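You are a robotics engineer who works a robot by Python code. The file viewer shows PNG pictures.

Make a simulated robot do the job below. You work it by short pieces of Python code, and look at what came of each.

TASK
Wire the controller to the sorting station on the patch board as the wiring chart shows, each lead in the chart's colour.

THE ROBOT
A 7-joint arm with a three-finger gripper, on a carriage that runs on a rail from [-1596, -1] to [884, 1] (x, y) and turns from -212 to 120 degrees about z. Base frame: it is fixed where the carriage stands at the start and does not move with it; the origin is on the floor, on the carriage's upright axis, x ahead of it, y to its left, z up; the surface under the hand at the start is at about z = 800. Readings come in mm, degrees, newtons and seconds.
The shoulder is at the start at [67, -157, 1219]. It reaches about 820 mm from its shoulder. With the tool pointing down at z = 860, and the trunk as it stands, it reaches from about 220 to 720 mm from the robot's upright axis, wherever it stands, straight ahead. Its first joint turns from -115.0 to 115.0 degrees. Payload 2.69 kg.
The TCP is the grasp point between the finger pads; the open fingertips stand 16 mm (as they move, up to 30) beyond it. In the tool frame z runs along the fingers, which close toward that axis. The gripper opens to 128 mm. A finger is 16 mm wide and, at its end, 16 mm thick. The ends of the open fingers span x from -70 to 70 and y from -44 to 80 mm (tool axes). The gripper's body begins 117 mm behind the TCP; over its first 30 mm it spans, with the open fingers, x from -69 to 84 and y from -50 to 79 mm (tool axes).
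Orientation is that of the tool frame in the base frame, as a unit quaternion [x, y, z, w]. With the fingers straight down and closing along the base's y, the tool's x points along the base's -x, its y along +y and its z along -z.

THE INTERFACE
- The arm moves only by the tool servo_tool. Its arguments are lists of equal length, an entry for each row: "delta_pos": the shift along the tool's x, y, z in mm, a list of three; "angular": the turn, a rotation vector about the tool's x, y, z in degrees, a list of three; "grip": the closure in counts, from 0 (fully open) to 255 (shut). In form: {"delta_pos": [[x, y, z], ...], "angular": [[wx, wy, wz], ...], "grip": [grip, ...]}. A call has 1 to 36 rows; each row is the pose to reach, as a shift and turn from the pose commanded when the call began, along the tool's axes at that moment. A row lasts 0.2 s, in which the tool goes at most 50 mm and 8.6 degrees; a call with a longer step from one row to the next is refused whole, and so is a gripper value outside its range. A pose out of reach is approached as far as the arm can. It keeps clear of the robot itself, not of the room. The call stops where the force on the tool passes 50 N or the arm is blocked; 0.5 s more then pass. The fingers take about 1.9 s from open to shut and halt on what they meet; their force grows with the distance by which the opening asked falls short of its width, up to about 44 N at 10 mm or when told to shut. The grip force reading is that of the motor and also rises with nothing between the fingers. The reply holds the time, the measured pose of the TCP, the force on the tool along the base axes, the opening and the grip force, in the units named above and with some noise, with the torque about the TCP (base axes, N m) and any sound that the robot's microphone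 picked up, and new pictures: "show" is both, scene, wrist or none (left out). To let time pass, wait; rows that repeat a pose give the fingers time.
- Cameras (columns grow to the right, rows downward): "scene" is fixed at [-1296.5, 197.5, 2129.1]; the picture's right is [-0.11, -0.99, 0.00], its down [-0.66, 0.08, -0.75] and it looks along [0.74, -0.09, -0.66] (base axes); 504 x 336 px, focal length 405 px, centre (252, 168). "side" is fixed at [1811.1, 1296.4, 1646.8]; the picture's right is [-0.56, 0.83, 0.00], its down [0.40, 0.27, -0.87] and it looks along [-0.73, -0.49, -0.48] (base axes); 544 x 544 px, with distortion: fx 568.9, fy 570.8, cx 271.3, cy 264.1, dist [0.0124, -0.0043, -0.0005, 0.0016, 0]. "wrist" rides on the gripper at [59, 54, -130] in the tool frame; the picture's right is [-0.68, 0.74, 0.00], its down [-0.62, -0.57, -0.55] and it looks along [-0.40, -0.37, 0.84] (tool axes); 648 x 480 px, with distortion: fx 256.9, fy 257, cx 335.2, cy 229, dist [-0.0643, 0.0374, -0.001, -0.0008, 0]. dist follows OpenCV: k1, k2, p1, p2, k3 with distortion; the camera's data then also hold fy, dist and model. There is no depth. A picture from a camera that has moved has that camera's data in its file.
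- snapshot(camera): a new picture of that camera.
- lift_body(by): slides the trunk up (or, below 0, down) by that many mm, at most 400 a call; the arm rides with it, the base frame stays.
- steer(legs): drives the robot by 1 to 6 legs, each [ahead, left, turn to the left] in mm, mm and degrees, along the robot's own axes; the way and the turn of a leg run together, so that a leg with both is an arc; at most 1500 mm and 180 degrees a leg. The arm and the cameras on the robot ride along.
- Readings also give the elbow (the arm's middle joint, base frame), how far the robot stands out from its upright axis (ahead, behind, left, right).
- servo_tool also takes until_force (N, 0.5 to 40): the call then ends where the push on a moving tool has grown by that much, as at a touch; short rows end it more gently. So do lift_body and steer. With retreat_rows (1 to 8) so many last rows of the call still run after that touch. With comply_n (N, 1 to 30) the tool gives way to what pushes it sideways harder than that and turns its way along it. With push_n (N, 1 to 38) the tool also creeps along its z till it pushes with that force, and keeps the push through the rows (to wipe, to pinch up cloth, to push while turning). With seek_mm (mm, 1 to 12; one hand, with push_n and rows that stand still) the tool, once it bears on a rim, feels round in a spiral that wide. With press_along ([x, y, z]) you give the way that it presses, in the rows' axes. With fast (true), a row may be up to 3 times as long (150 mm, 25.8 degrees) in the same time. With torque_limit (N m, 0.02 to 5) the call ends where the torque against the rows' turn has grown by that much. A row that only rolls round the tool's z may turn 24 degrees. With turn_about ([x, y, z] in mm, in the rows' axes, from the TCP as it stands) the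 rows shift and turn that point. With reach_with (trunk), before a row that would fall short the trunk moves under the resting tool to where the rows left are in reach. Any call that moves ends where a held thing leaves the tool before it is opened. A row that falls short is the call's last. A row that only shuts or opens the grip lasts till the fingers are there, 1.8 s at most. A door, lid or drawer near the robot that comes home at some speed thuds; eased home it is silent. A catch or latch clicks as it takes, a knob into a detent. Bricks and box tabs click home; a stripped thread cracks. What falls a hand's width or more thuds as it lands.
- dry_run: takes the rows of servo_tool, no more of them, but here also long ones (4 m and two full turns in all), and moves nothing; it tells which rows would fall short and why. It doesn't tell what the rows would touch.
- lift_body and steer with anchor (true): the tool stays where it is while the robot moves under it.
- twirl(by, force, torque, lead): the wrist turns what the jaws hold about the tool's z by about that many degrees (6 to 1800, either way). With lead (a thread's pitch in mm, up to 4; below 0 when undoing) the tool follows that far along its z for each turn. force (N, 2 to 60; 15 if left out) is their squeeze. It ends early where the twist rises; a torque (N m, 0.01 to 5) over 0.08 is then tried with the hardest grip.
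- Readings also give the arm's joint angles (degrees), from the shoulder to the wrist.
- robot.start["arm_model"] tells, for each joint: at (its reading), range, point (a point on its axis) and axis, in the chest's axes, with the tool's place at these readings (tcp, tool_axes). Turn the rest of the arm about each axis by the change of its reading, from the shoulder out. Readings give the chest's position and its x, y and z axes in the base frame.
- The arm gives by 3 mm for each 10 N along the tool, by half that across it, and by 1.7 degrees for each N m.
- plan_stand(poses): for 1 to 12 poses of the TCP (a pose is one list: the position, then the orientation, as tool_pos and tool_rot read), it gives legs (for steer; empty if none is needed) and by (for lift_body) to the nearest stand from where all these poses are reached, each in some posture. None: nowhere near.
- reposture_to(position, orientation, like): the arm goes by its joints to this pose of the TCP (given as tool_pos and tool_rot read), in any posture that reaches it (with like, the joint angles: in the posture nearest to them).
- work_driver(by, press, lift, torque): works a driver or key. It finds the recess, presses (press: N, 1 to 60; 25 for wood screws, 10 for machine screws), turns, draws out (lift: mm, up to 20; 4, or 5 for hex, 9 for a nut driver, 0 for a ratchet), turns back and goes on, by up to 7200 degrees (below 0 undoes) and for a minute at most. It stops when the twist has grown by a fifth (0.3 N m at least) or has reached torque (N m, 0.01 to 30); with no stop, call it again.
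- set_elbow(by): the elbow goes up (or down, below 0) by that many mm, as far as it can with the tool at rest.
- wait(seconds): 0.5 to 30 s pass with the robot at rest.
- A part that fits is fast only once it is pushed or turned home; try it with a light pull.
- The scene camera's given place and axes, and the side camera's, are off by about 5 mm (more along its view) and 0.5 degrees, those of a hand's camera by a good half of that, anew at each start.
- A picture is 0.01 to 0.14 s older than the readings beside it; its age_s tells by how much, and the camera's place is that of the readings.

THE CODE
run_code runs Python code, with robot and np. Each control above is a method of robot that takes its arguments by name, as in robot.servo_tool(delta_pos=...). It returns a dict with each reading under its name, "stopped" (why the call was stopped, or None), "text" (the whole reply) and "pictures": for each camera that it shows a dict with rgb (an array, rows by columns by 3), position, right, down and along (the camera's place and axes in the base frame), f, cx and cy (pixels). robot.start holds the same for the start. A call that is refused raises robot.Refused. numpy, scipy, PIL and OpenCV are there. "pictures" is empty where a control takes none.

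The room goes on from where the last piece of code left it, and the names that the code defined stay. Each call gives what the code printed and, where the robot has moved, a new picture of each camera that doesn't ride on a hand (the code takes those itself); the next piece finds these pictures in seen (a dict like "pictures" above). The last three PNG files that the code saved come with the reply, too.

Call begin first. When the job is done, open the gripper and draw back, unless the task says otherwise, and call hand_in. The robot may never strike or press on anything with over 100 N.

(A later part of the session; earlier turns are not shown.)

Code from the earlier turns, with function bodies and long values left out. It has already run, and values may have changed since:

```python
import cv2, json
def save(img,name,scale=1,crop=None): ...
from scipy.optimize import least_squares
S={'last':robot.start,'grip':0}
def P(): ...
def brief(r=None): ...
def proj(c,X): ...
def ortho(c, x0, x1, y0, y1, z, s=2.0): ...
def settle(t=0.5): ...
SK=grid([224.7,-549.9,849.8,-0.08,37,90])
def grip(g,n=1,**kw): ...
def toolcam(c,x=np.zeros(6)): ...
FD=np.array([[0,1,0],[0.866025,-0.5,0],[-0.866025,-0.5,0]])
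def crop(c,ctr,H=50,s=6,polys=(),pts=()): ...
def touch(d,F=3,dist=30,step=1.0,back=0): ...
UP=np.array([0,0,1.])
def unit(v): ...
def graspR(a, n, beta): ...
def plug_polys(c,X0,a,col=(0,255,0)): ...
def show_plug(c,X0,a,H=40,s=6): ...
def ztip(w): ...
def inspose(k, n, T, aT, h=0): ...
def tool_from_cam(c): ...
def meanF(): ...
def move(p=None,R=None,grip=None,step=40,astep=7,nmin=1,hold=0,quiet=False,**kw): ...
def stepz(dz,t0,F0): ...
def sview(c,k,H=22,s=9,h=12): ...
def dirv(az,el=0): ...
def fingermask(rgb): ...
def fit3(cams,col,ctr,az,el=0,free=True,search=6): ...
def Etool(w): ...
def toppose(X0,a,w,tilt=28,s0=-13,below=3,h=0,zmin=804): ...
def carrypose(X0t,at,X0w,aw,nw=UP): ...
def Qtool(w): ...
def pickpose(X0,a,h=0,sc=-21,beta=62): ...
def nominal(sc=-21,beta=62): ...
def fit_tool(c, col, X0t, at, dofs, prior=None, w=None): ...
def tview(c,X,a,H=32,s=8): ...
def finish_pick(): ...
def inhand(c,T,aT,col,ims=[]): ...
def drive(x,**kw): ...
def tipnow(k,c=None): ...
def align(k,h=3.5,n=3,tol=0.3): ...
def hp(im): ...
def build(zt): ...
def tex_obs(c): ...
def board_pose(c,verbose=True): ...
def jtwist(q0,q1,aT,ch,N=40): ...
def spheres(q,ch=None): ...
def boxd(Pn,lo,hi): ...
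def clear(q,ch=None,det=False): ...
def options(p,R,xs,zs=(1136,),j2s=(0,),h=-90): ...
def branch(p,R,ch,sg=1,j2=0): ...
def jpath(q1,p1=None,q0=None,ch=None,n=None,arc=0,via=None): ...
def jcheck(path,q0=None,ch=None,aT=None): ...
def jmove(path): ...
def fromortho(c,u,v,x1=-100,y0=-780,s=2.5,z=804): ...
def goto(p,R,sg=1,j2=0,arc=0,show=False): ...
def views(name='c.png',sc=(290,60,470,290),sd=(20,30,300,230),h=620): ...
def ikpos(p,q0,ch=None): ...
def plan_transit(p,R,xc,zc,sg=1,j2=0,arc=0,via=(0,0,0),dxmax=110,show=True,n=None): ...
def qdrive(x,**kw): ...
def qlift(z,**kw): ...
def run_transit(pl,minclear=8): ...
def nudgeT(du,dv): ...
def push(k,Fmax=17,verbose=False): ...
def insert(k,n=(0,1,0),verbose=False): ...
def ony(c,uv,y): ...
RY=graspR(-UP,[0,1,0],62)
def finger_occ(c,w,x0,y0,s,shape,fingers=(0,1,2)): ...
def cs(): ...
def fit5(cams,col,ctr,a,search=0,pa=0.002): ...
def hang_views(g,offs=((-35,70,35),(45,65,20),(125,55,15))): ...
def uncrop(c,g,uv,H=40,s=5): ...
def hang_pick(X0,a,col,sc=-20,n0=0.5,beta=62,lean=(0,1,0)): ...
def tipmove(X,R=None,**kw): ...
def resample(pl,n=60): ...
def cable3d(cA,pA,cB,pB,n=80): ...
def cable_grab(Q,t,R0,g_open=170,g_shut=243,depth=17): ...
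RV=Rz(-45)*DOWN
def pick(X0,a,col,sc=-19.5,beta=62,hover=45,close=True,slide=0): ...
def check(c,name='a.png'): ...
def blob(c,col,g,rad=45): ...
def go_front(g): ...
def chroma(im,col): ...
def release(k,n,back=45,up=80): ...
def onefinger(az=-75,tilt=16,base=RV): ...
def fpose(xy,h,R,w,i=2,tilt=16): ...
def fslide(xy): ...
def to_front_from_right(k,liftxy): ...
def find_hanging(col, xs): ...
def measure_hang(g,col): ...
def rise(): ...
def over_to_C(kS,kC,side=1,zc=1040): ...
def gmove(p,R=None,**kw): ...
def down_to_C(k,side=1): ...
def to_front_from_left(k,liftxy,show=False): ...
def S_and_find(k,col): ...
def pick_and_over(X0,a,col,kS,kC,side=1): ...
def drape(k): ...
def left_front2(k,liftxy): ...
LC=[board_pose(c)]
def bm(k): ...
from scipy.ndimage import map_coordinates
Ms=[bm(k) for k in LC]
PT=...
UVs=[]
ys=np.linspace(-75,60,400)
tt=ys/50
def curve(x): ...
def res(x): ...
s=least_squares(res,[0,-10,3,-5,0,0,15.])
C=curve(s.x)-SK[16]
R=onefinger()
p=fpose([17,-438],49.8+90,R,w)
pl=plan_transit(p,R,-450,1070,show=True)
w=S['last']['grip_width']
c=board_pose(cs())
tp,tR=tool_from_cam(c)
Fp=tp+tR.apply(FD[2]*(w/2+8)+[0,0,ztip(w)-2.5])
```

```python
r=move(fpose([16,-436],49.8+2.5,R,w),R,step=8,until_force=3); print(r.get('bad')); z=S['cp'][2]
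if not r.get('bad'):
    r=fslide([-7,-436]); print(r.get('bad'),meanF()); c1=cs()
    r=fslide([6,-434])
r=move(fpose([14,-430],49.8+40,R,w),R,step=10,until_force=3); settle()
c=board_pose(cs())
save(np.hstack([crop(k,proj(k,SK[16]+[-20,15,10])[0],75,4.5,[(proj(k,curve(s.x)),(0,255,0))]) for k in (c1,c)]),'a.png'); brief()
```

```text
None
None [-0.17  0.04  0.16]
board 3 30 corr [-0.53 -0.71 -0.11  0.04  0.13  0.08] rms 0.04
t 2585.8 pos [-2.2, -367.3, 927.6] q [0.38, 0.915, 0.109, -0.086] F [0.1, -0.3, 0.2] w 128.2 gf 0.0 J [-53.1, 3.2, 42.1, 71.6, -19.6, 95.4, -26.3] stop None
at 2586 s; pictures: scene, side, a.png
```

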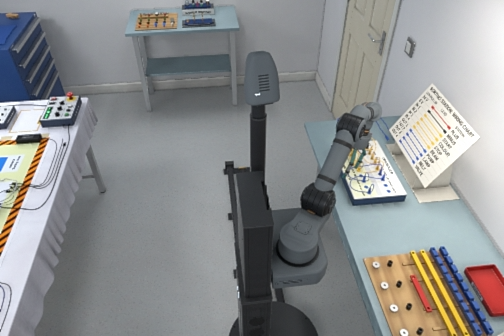

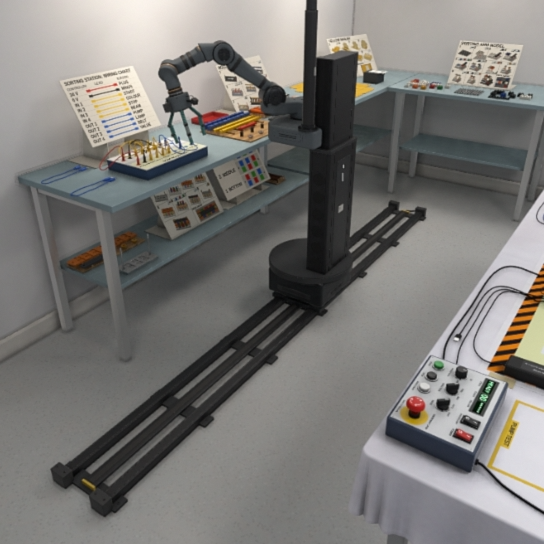

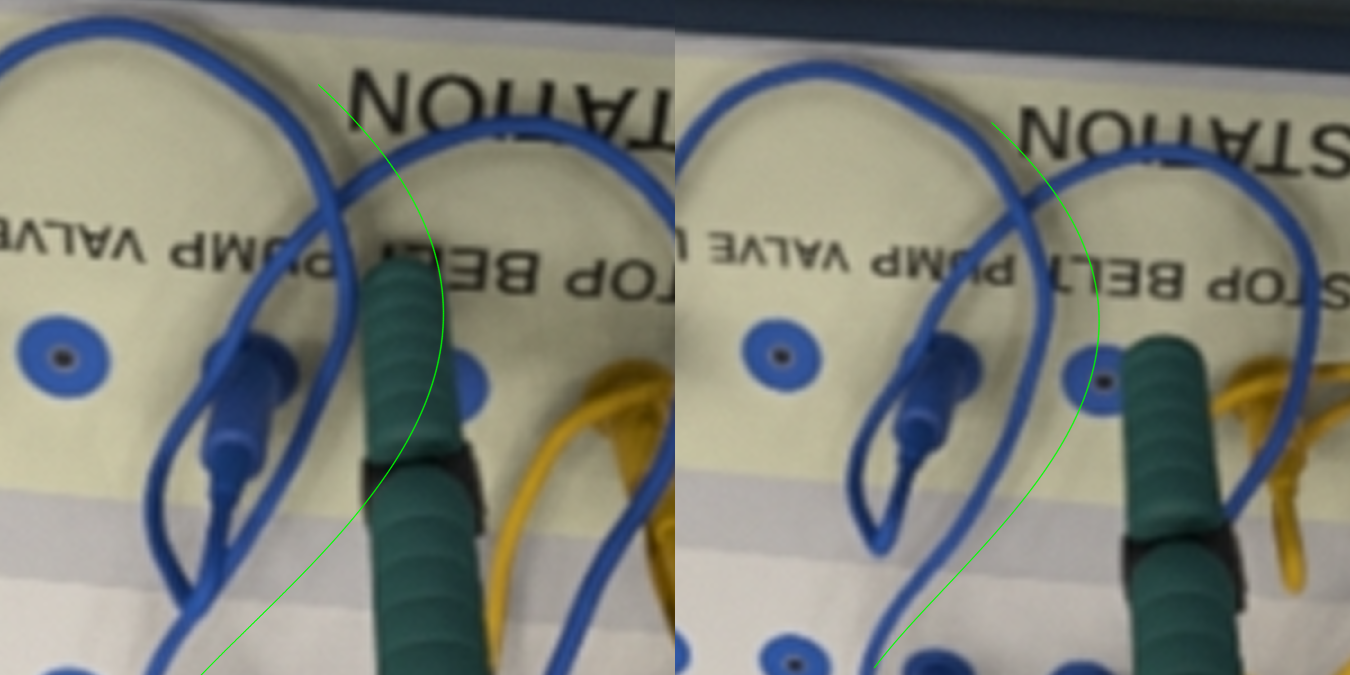

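```python
move(S['cp']+[0,10,110],step=20,until_force=3)
pl=plan_transit(np.array([400,-470,1040.]),RV,200,1070,dxmax=160,show=False); print(pl['worst'],pl['lo']); run_transit(pl)
CV=[]
for p in ([400,-490,960],[390,-640,960]):
    r=move(p,RV,grip=0); settle(); CV.append(cs())
brief()
save(np.hstack([ortho(CV[0],230,560,-660,-380,805,2.2),ortho(CV[1],230,560,-840,-560,805,2.2)]),'a.png')
```

```text
224.52059935625357 982.2787051948897
t 2609.2 pos [390.2, -640.4, 961.4] q [0.382, 0.924, 0.001, 0.001] F [0.4, -0.6, 0.9] w 128.2 gf 0.0 J [-18.3, 0.5, 41.8, 61.0, -27.3, 92.1, -54.6] stop None
at 2609 s; pictures: scene, side, a.png
```

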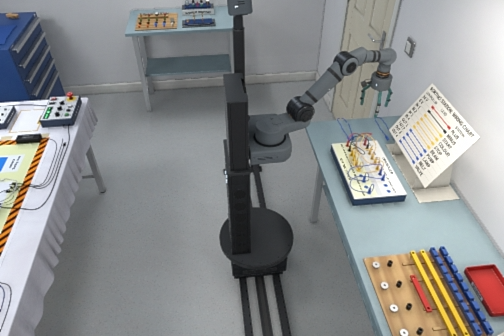

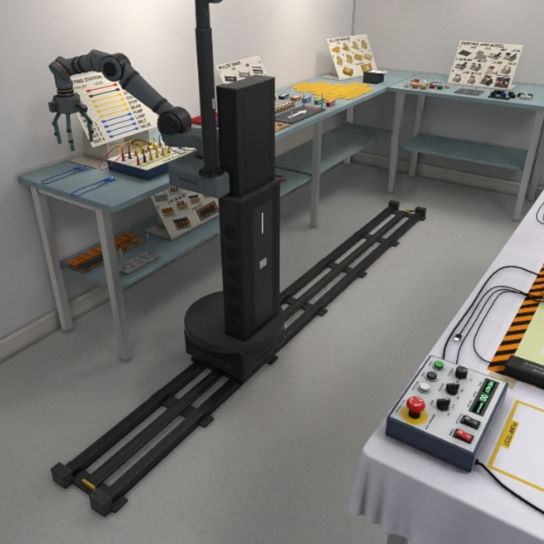

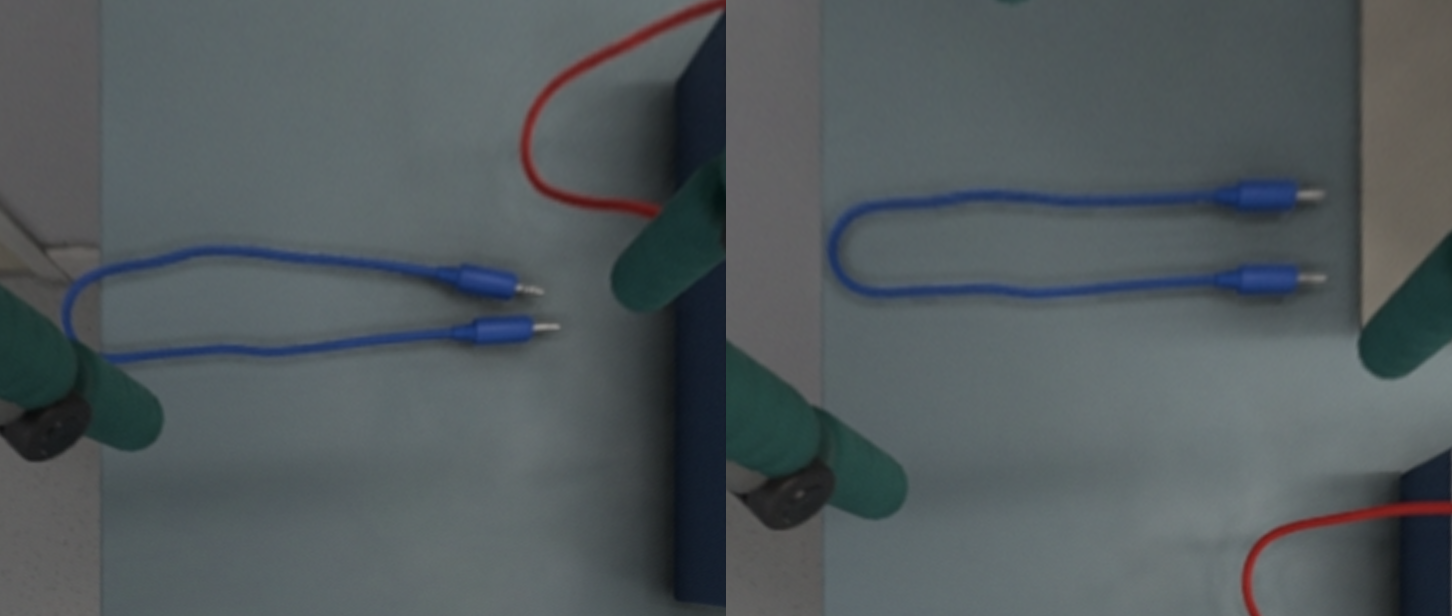

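```python
XB2,aB2=fit3(CV[1:],'b',[313.6,-713,805.8],180,0,free=False)
XB1,aB1=fit3(CV[:1],'b',[331.8,-511,805.8],182,0,free=False,search=3)
R=onefinger(165,9); w=128.2
fp=lambda xy,h: fpose(xy,h,R,w,i=1,tilt=9)
move([430,-540,980],RV); r=move(fp([376,-522],40),R,step=20,until_force=3); settle(); c=cs()
tp,tR=tool_from_cam(c)
for i in range(3): print(i,tp+tR.apply(FD[i]*(w/2+8)+[0,0,ztip(w)-2.5]))
Fp=tp+tR.apply(FD[1]*(w/2+8)+[0,0,ztip(w)-2.5])
save(np.hstack([cv2.resize(c['rgb'],(810,600)),crop(c,proj(c,[370,-522,805])[0],60,5,plug_polys(c,XB1,aB1),[(proj(c,Fp-UP*h)[0],(255,255,0)) for h in (0,20,40)])]),'a.png'); brief()
```

```text
fit ctr [ 315.04 -712.98  805.8   180.89    0.  ] score 0.33
fit ctr [ 332.61 -509.93  805.8   183.84    0.  ] score 0.31
0 [ 496.01 -488.96  860.7 ]
1 [ 376.64 -521.54  843.84]
2 [ 463.59 -609.56  860.79]
t 2616.1 pos [441.9, -539.0, 868.7] q [0.381, 0.921, 0.011, 0.078] F [0.8, -0.8, 0.3] w 128.2 gf 0.1 J [-22.5, -0.7, 30.0, 109.3, 1.4, 41.4, -41.8] stop None
at 2616 s; pictures: scene, side, a.png
```

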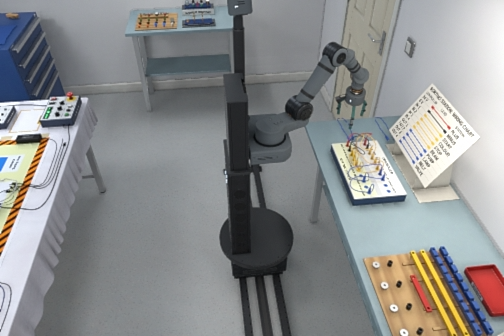

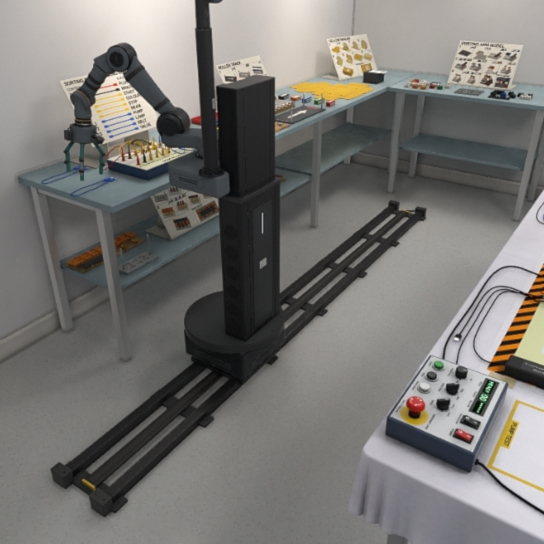

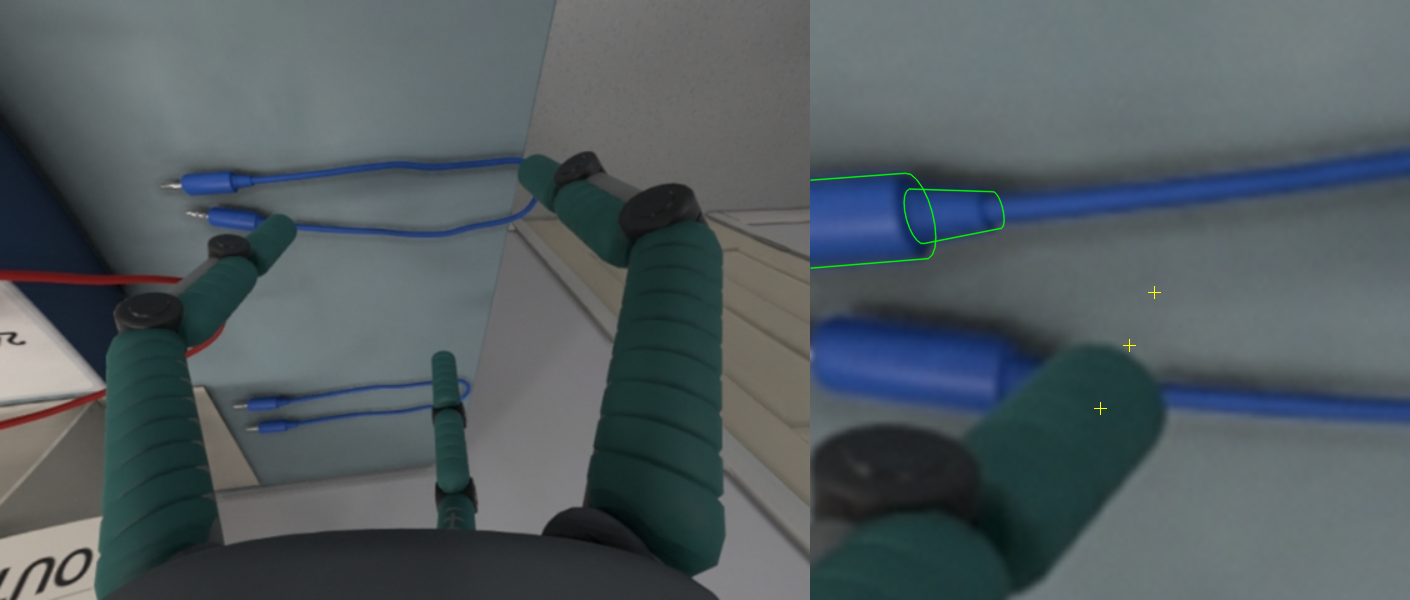

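```python
move(fp([376,-522],6),step=10,until_force=3); r=touch(-UP,3,9,1.0); print('touch',bool(r['stopped']),P()-fp([376,-522],0))
move(S['cp']+UP*1.8); z=S['cp'][2]
ims=[]
for xy in ([372,-533],[346,-534],[346,-547]):
    p=fp(xy,0); p[2]=z; r=move(p,step=5,until_force=4); settle(); c=cs(); ims.append(ortho(c,280,520,-610,-460,805,2.2))
    if r.get('bad'): break
p=fp([352,-538],0); p[2]=z; move(p,step=5,until_force=4)
move(S['cp']+[10,5,50],step=12,until_force=3); move([410,-490,950],RV); settle(); cv=cs()
ims.append(ortho(cv,280,520,-610,-460,805,2.2))
while len(ims)<4: ims.append(ims[-1])
save(np.vstack([np.hstack(ims[:2]),np.hstack(ims[2:])]),'a.png')
```

```text
touch True [0.15 1.18 0.23]
at 2634 s; pictures: scene, side, a.png
```

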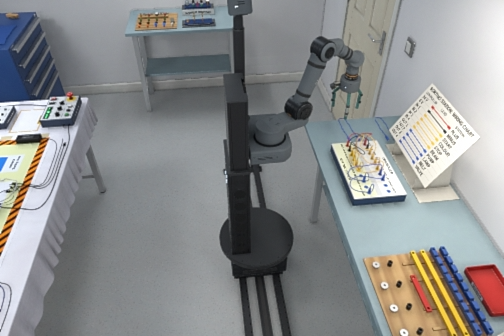

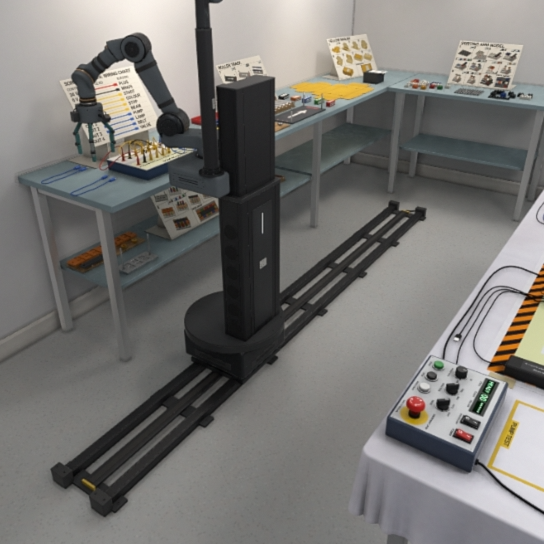

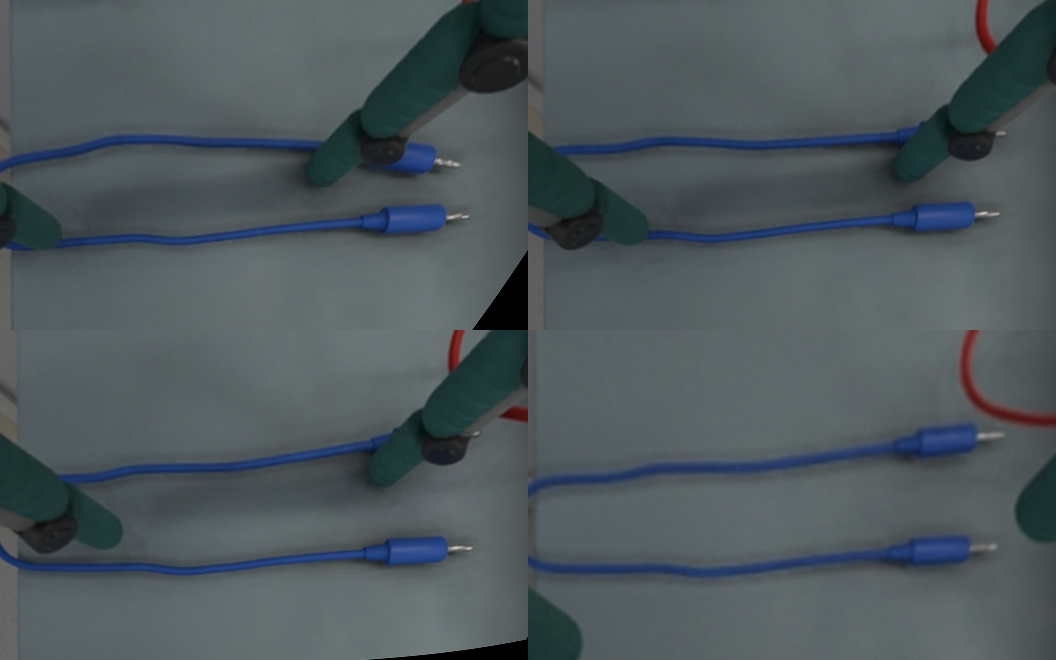

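```python
X0,a=fit3([cv],'b',[332.6,-510,805.8],183,0,free=False,search=3)
save(show_plug(cv,X0,a),'a.png')
p,R=pickpose(X0,a,0,-19.5); print(p,p-R.apply([0,0,280]))
for o in options(p,R,(100,200,300,400,500,600,700,800),zs=(1070,),j2s=(0,)): print(o)
p,R=pickpose(XB2,aB2,0,-19.5); print(p,p-R.apply([0,0,280]))
for o in options(p,R,(400,500,600,700),zs=(1000,1050),j2s=(0,)): print(o)
```

```text
fit ctr [ 334.19 -509.94  805.8   183.92    0.  ] score 0.33
[ 359.51 -508.2   825.89] [ 606.15 -491.28  957.34]
(200, 1070, [-43, 0, 70, 78, -75, 102, -146], 34)
(300, 1070, [-35, 0, 63, 101, -77, 85, -130], 32)
(300, 1070, [-35, 0, 63, 101, 152, -85, 100], 33)
(400, 1070, [-26, 0, 59, 115, -87, 75, -117], 34)
(400, 1070, [-26, 0, 59, 115, 135, -75, 106], 34)
(500, 1070, [-14, 0, 58, 124, -102, 72, -107], 33)
(500, 1070, [-14, 0, 58, 124, 119, -72, 113], 33)
(600, 1070, [-1, 0, 58, 128, -117, 74, -104], 34)
(600, 1070, [-1, 0, 58, 128, 104, -74, 117], 34)
(700, 1070, [12, 0, 58, 125, -129, 74, -107], 34)
(700, 1070, [12, 0, 58, 125, 93, -74, 114], 34)
(800, 1070, [24, 0, 59, 117, -136, 71, -114], 35)
(800, 1070, [24, 0, 59, 117, 83, -71, 105], 35)
[ 340.41 -712.58  825.89] [ 587.61 -708.72  957.34]
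(500, 1000, [-8, 0, 72, 52, 146, -96, 62], 31)
(500, 1050, [-8, 0, 80, 47, 145, -94, 64], 29)
(600, 1000, [1, 0, 70, 56, 137, -86, 57], 34)
(600, 1050, [1, 0, 78, 51, 136, -85, 59], 33)
(700, 1000, [10, 0, 73, 49, 132, -79, 48], 33)
(700, 1050, [10, 0, 81, 43, 131, -78, 50], 35)
at 2634 s; pictures: a.png
```

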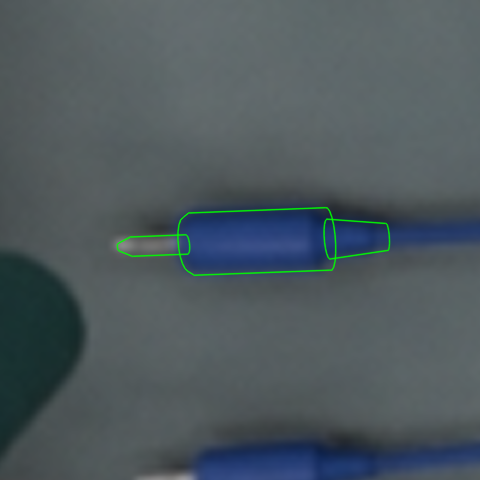

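```python
grip(210)
X0=X0+a*0.7
p,R=pickpose(X0,a,45,-19.5); p1=p+[20,0,30]
pl=plan_transit(p1,R,350,1070,show=True,n=3); print(pl['worst'],pl['lo']); run_transit(pl)
c=pick(X0,a,'b',slide=30); brief()
```

```text
250 1068 [-27.  -1.  22. 107. -38.  72. -69.] [ 399. -497.  932.] a [-0.27  0.47 -0.84] z [-0.32  0.01 -0.95] clear 181 tipz 878 tw -30
300 1069 [ -31.   -1.   33.  108.  -59.   80. -102.] [ 389. -503.  917.] a [-0.81  0.34 -0.48] z [-0.64  0.   -0.77] clear 150 tipz 873 tw -61
350 1070 [ -33.    0.   48.  111.  -79.   88. -135.] [ 379. -508.  901.] a [-1.   -0.07 -0.01] z [-0.88 -0.06 -0.47] clear 109 tipz 876 tw -99
108.82367183959218 872.9934202029602
touch at [ 0.39 -0.35  1.81] True
along, side, yaw/2 [ 1.55  1.23 -0.78] 6.5
grip 13.3 13.3
in hand: along, n, pitch/2 [ 1.    0.37 -0.05] 12.9
T [ 0.    6.57 55.82] beta 61.905378121815176
t 2661.0 pos [358.0, -509.2, 846.6] q [0.626, -0.586, -0.35, 0.377] F [-0.5, -0.5, -0.1] w 13.3 gf 43.6 J [-30.3, 0.1, 56.3, 110.7, -81.4, 80.9, -125.5] stop None
at 2661 s; pictures: scene, side, a.png
```

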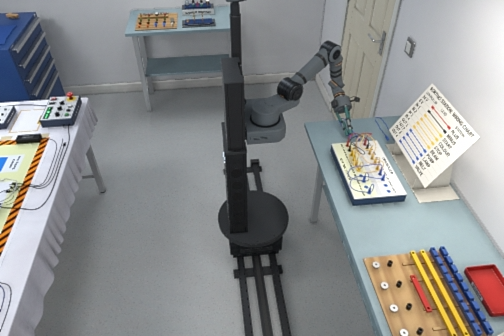

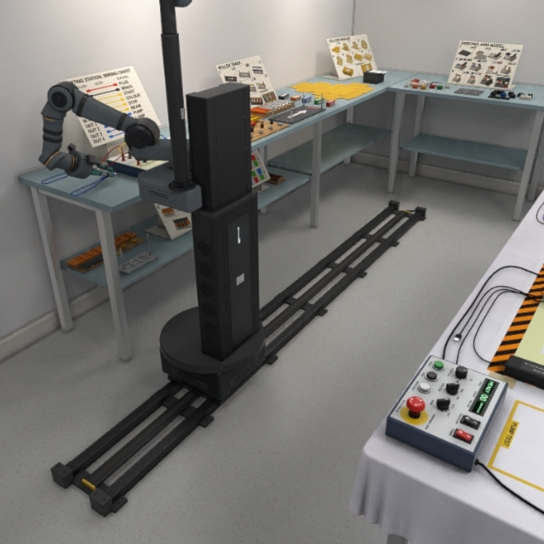

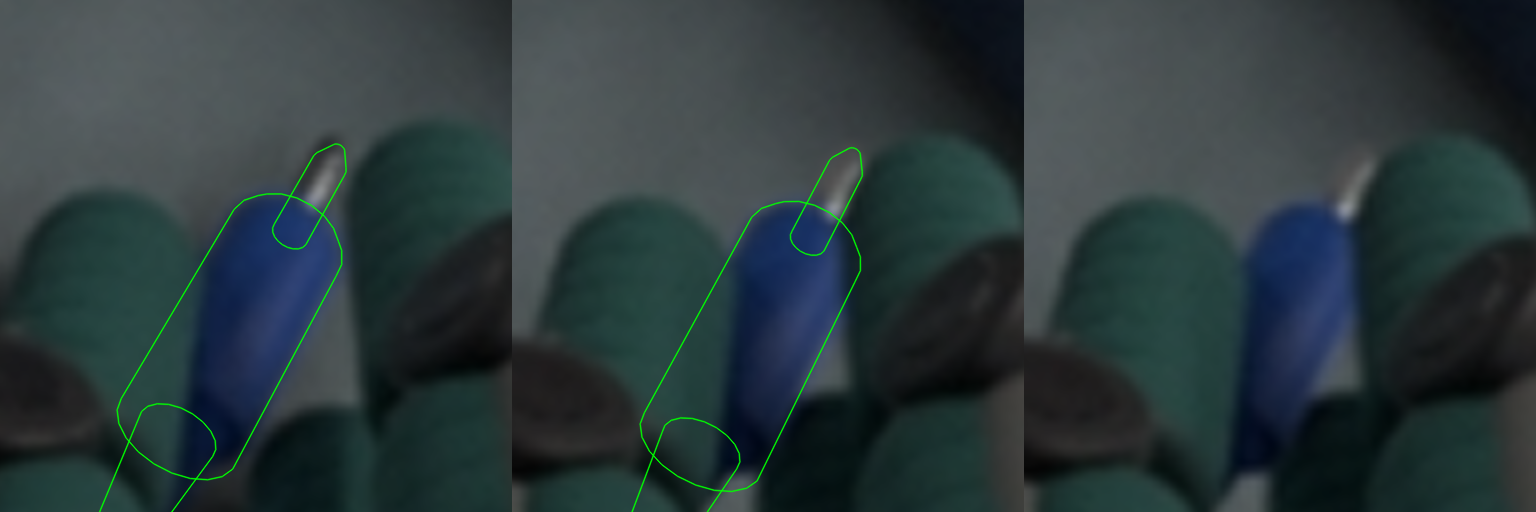

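```python
move(S['cp']+[20,0,45],step=15)
k=16; xs=SK[k][0]
gmove([420,-490,1060],step=25); qlift(1366); settle(1)
R=graspR([-1,0,0],UP,62)
pl=plan_transit(np.array([xs+190,-250,1290.]),R,xs-10,1366,dxmax=140,via=(40,60,0),show=True); print(pl['worst'],pl['lo']); run_transit(pl); settle(1)
qlift(1100); settle(1); views('b.png',sd=(60,60,300,300),sc=(230,80,430,240),h=420)
gmove([xs+125,-370,1025],step=20)
p1,R1=inspose(k,dirv(90),S['T'],S['aT'],60); p1=p1+[0,55,0]
pl=plan_transit(p1,R1,xs-480,1070,arc=30,via=(40,0,0),show=False); print(pl['worst'],pl['lo'],pl['tw']); run_transit(pl); brief()
c=board_pose(cs()); check(c); views(sd=(80,70,280,240),sc=(290,105,420,235),h=450)
```

```text
231 1366 [ -58.   -0.   23.  120.  -77.  116. -160.] [ 378. -359. 1336.] a [-0.97 -0.25  0.07] z [-0.9  -0.17 -0.4 ] clear 287 tipz 1320 tw -7
112 1366 [ -70.   -0.   27.  121.  -67.  115. -150.] [ 303. -278. 1313.] a [-0.96 -0.25  0.07] z [-0.89 -0.19 -0.41] clear 429 tipz 1296 tw -5
-7 1366 [ -67.    0.   30.  117.  -57.  113. -140.] [ 193. -250. 1290.] a [-1. -0.  0.] z [-0.88 -0.   -0.47] clear 466 tipz 1270 tw -1
286.7203237446346 1269.5884752583902
159.3774988490693 909.8397031355706 97
t 2713.3 pos [3.2, -383.8, 962.5] q [0.002, 0.97, -0.244, 0.0] F [0.4, 0.5, -1.1] w 13.0 gf 43.8 J [-70.6, 3.6, 24.4, 102.1, -50.9, 55.8, -14.2] stop None
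board 3 23 corr [-1.02  0.95  0.19  0.07 -0.02 -0.03] rms 0.05
at 2716 s; pictures: scene, side, b.png, a.png, c.png
```

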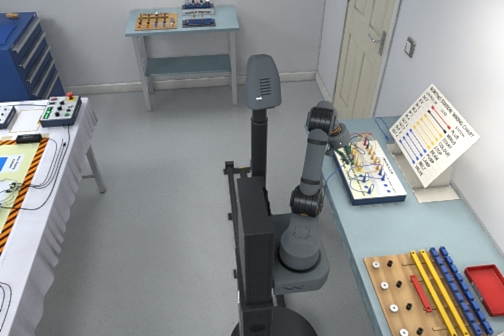

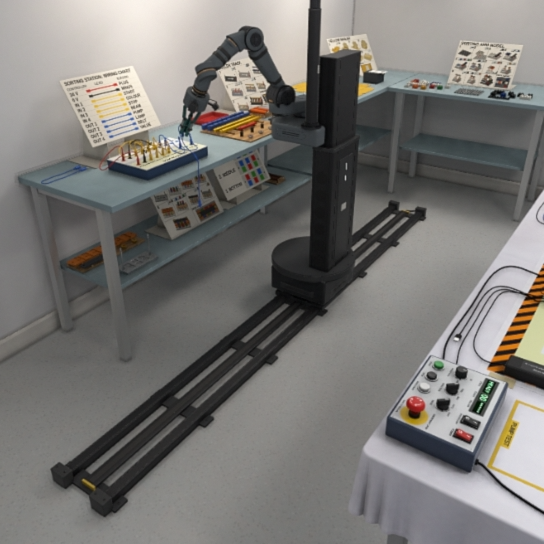

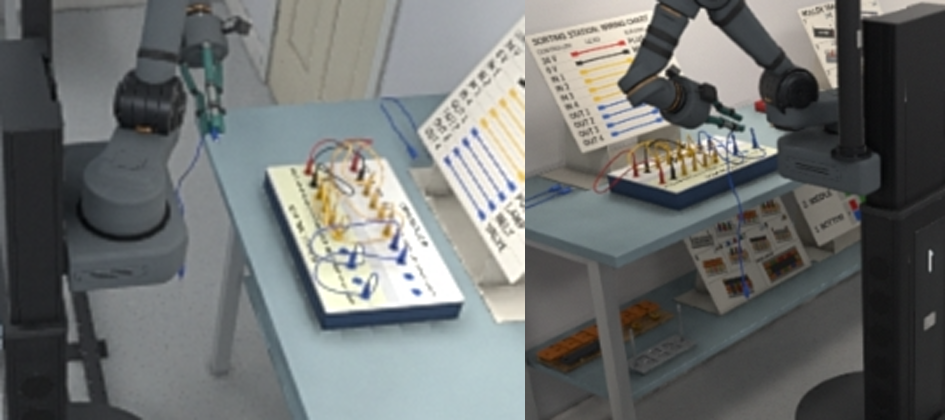

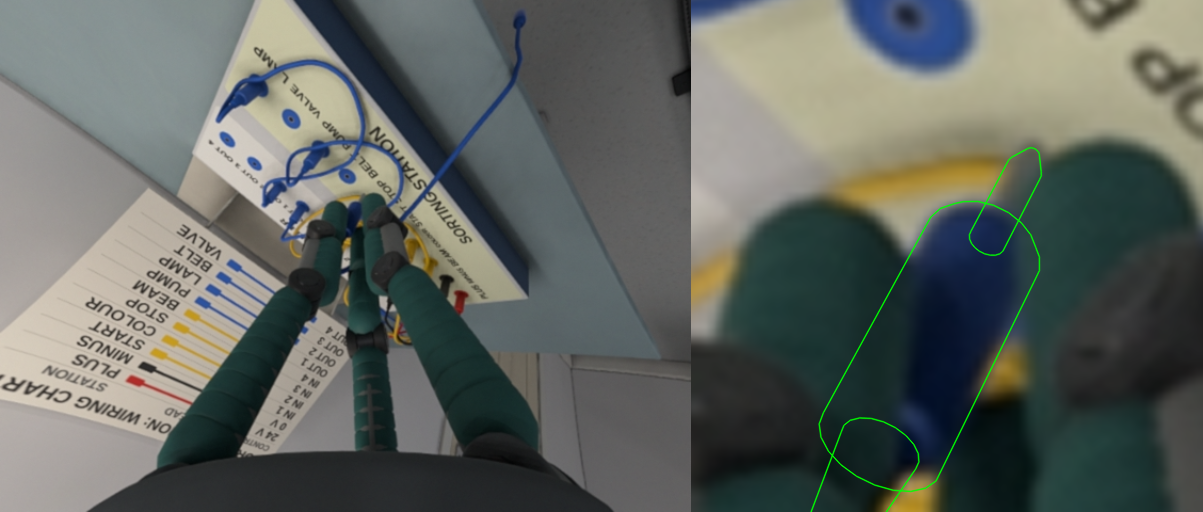

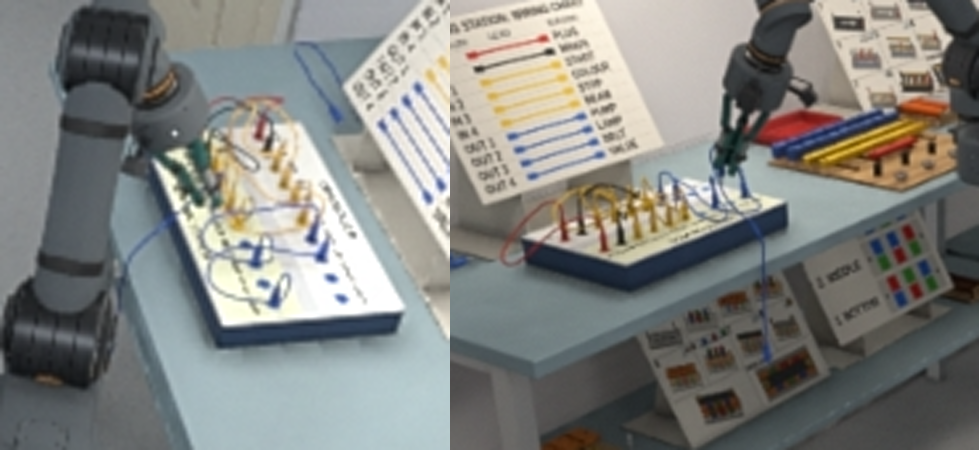

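```python
nudgeT(0,-0.5)
p1,R1=inspose(16,dirv(90),S['T'],S['aT'],45); gmove(p1+[0,15,0],R1,step=12,until_force=4)
p1,R1=inspose(16,dirv(90),S['T'],S['aT'],16); gmove(p1,R1,step=12,until_force=4)
c=align(16,h=4.5); brief()
save(np.hstack([cv2.resize(c['rgb'],(691,512)),crop(c,(335,190),32,8,plug_polys(toolcam(c),S['T']-13*S['aT'],S['aT']),[(proj(c,SK[16])[0],(255,255,0))])]),'a.png')
```

```text
T [ 0.    6.59 56.8 ]
aligned [-0.09 -0.13  4.63] nb 32
t 2727.3 pos [2.1, -439.4, 907.2] q [0.001, 0.97, -0.244, 0.0] F [0.3, 0.2, -0.7] w 12.3 gf 43.8 J [-66.1, 5.0, 33.9, 100.1, -53.1, 45.5, -9.4] stop None
at 2728 s; pictures: scene, side, a.png
```

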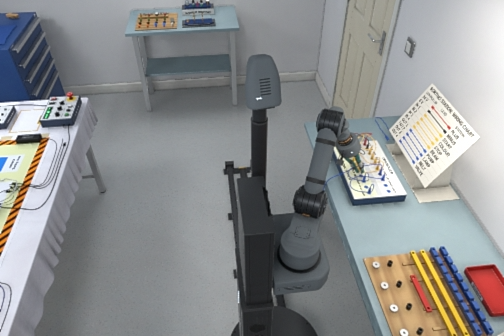

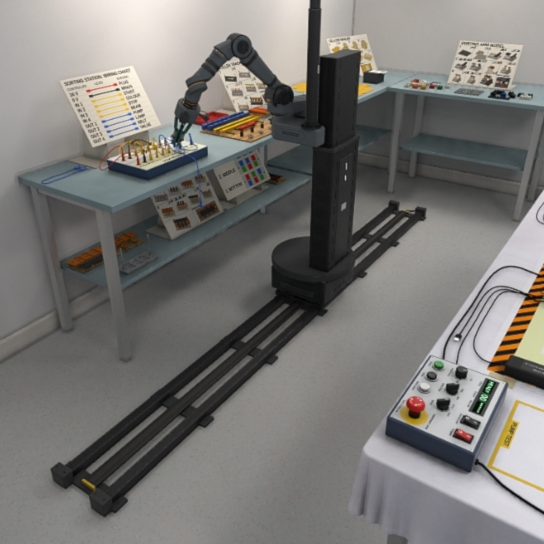

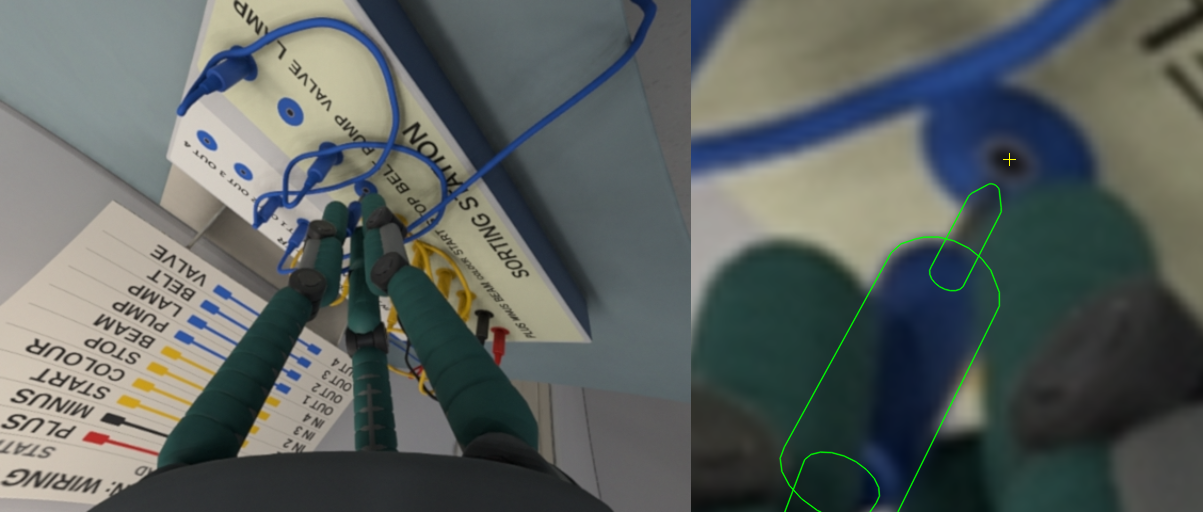

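```python
X0,a=S_and_find(16,'b'); print(X0,a); brief()
```

```text
aligned [ 0.21 -0.26  3.82] nb 30
[ 0.3  0.2 -9.7] F[-0.9 -0.  12.8] 
[  0.4   0.1 -13.5] F[-0.5 -0.7  9.5] ['heard: snap']
[  0.4   0.1 -13.6] F[-0.6 -0.8 13.3] 
[  0.4   0.1 -13.6] F[-1.4 -0.6 16.8] 
[  0.5  -0.  -13.7] F[-1.7 -0.5 20.3] 
result stop snap True w 12.3
rest [-0.36 -1.51  4.63]
('stop', True) True
hanging (np.float64(0.4434048477291719), array([  34.37, -303.94,  639.79]))
fit5 ctr [  36.37 -306.59  625.68] a [ 0.01  0.05 -1.  ] cost 134.2
[  36.51 -305.93  612.7 ] [ 0.01  0.05 -1.  ]
t 2813.7 pos [160.6, -239.3, 680.9] q [0.001, 0.97, -0.242, 0.001] F [0.1, -0.1, 0.2] w 67.7 gf 0.1 J [-81.4, -5.5, 62.1, 72.1, -53.3, 59.4, 6.7] stop None
at 2814 s; pictures: scene, side, b.png, a.png
```

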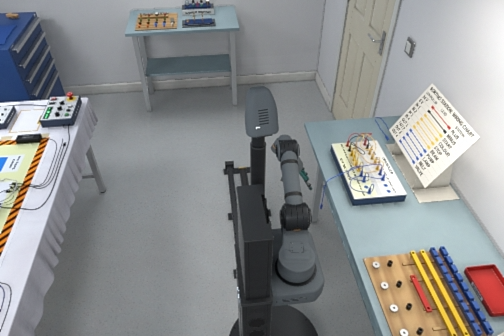

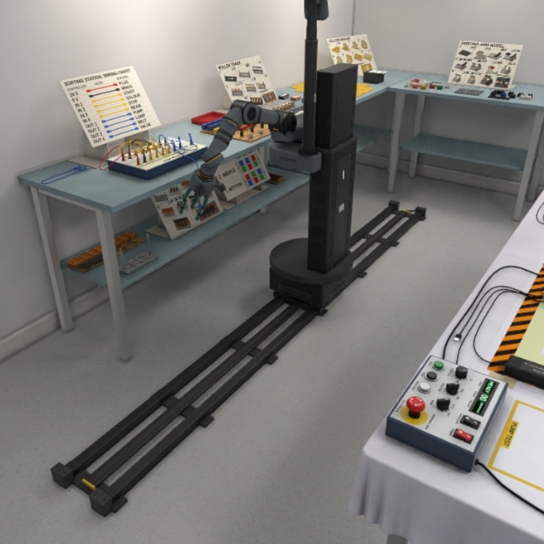

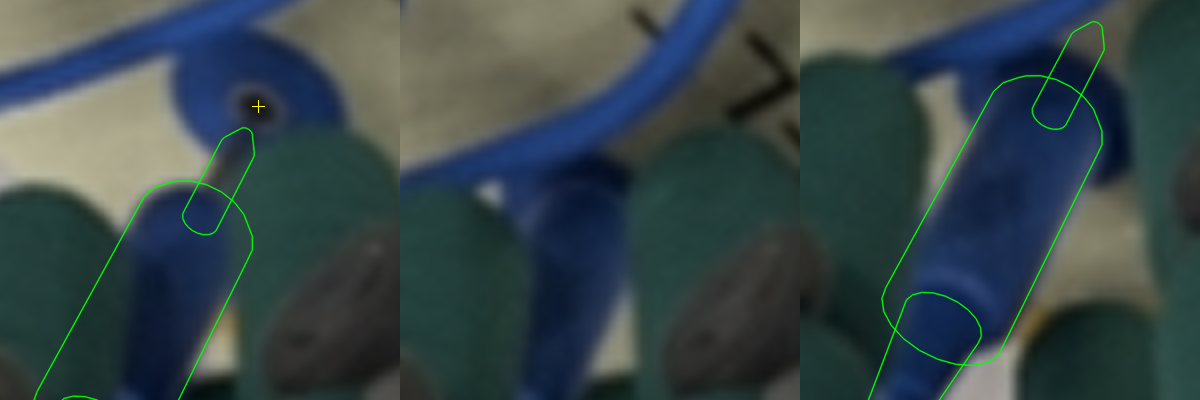

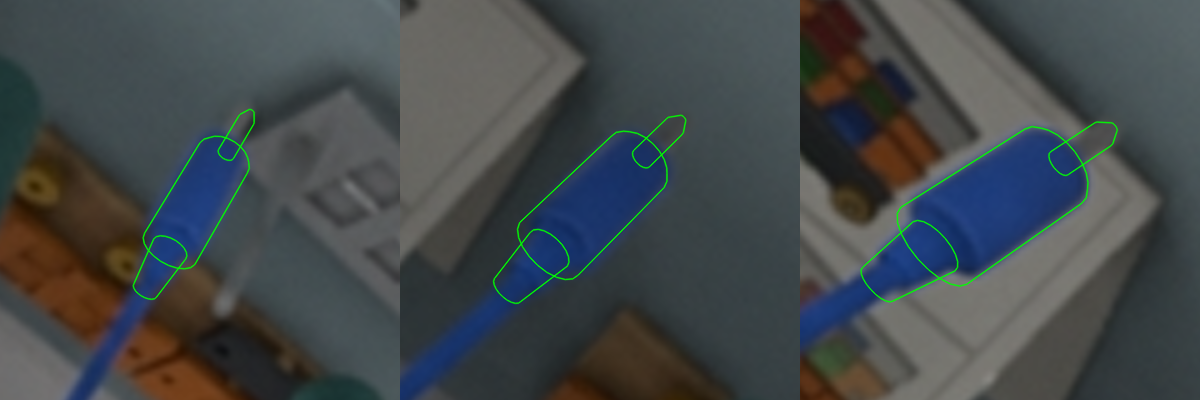

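```python
def over_to_C(kS,kC,side=1,zc=1040):
    xs,xc=SK[kS][0],SK[kC][0]
    xm=max(xs,xc)+55 if side>0 else min(xs,xc)-55
    xcar=max(xc-470,xm-530); dx=xcar-(xc-470)
    rise(); qdrive(xcar)
    for X in ([xm,-370,zc],[xm,-500,zc],[xc-20*side+dx,-565,zc]):
        r=gmove(X,step=25,until_force=4)
        if r.get('bad'): return False
    qdrive(xc-470); r=gmove([xc-20*side,-570,zc],RY,step=25,until_force=4)
    return not r.get('bad')
pick_and_over(X0,a,'b',16,8); brief()
```

```text
pose err [-1.2   1.52 -1.58]
w 14.0 43.3
in hand: along, n, pitch/2 [0.88 0.3  0.21] 12.8
T [ 0.    7.77 55.04] beta 62.4268616802064
over True
board 3 22 corr [-0.47 -0.39  0.7  -0.02 -0.13  0.01] rms 0.04
t 2855.1 pos [-91.8, -570.8, 1038.8] q [-0.001, 0.97, -0.243, -0.001] F [0.2, -0.5, -0.8] w 13.4 gf 43.5 J [-52.5, 3.8, 35.4, 62.6, -44.5, 76.1, -55.8] stop None
at 2857 s; pictures: scene, side, b.png, a.png, c.png
```

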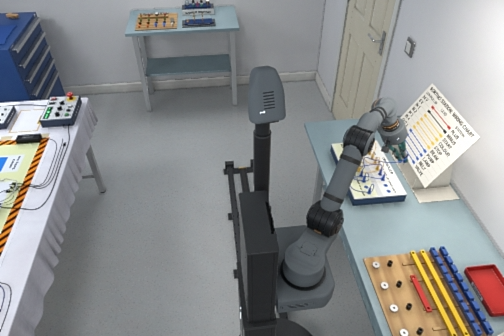

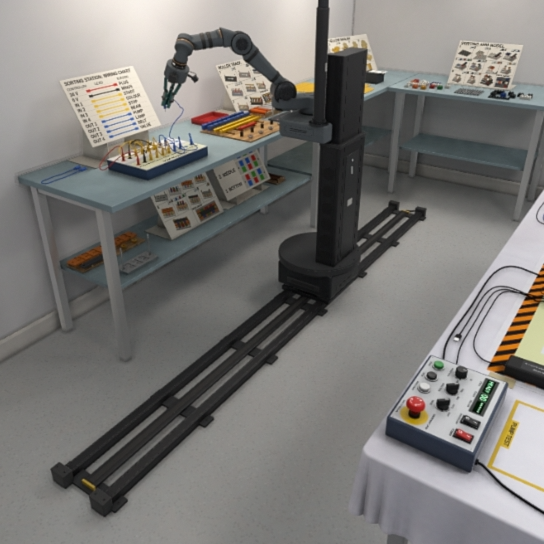

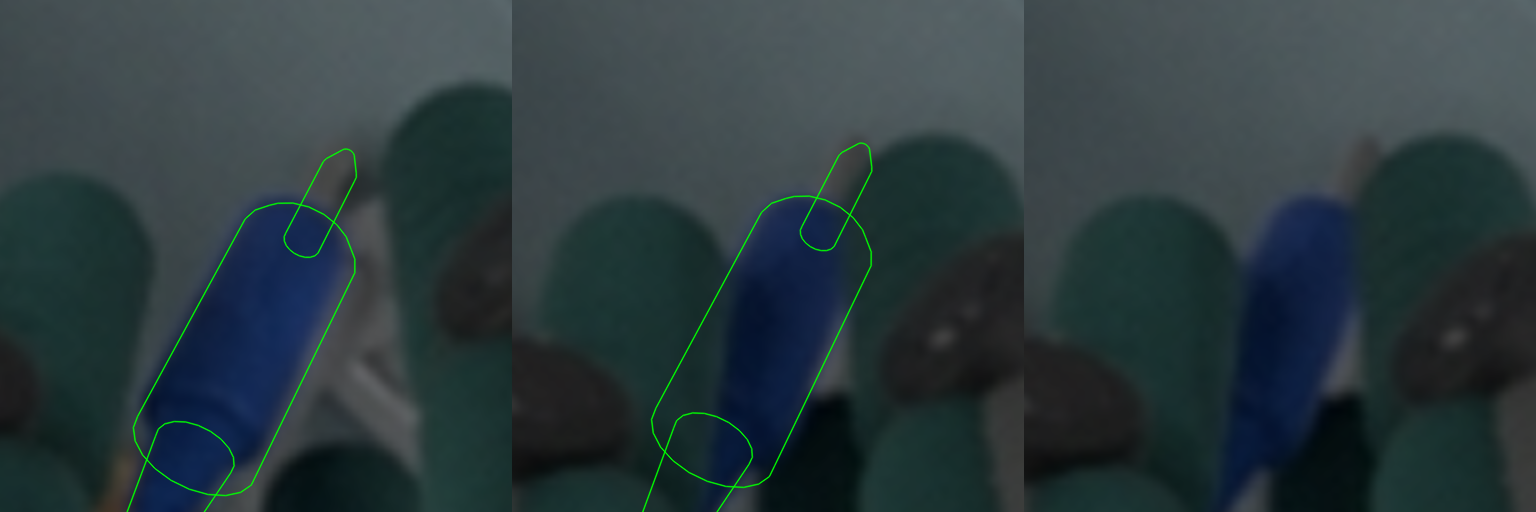

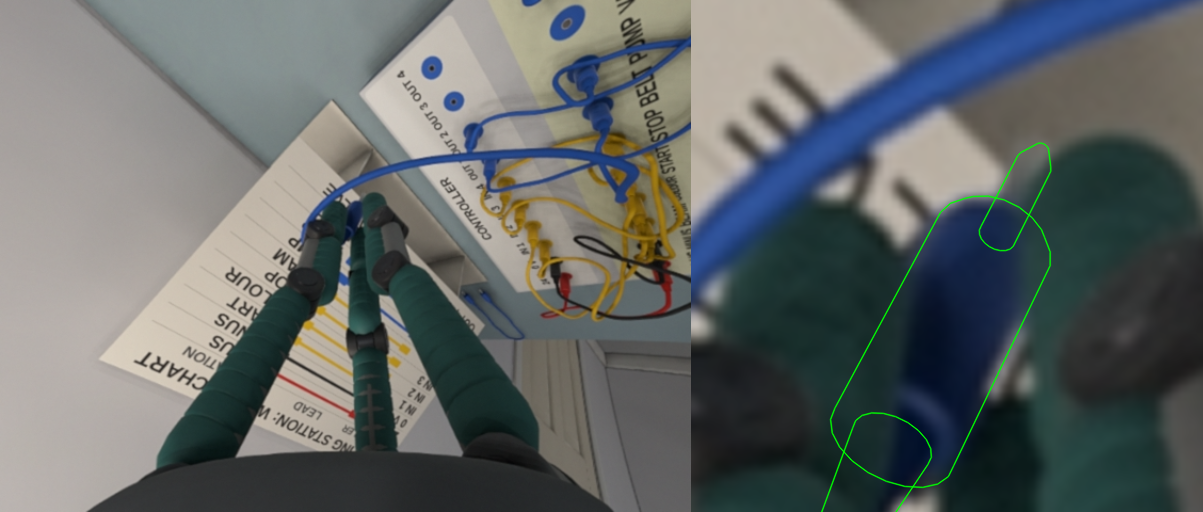

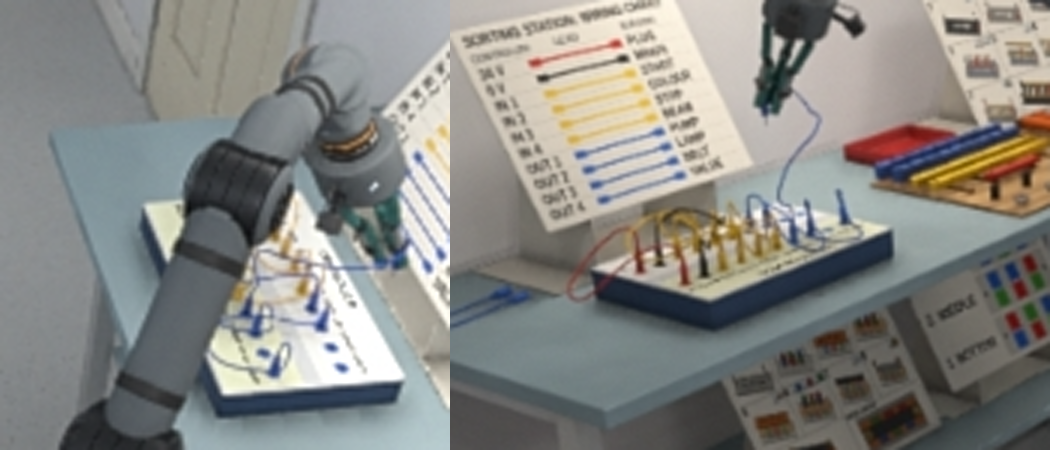

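```python
nudgeT(-0.5,-0.3)
if down_to_C(8):
    c=align(8,h=4.5); brief()
    save(np.hstack([cv2.resize(c['rgb'],(691,512)),crop(c,(335,190),32,8,plug_polys(toolcam(c),S['T']-13*S['aT'],S['aT']),[(proj(c,SK[8])[0],(255,255,0))])]),'a.png')
views(sd=(100,90,260,210),sc=(320,125,420,215),h=450)
```

```text
T [ 0.    7.28 56.46]
aligned [-0.05 -0.07  4.21] nb 7
t 2871.0 pos [-71.0, -529.8, 906.1] q [-0.001, 0.971, -0.239, 0.0] F [-0.5, -0.1, -0.6] w 13.9 gf 44.3 J [-57.3, 4.6, 40.7, 85.5, -46.5, 48.1, -26.6] stop None
at 2873 s; pictures: scene, side, a.png, c.png
```

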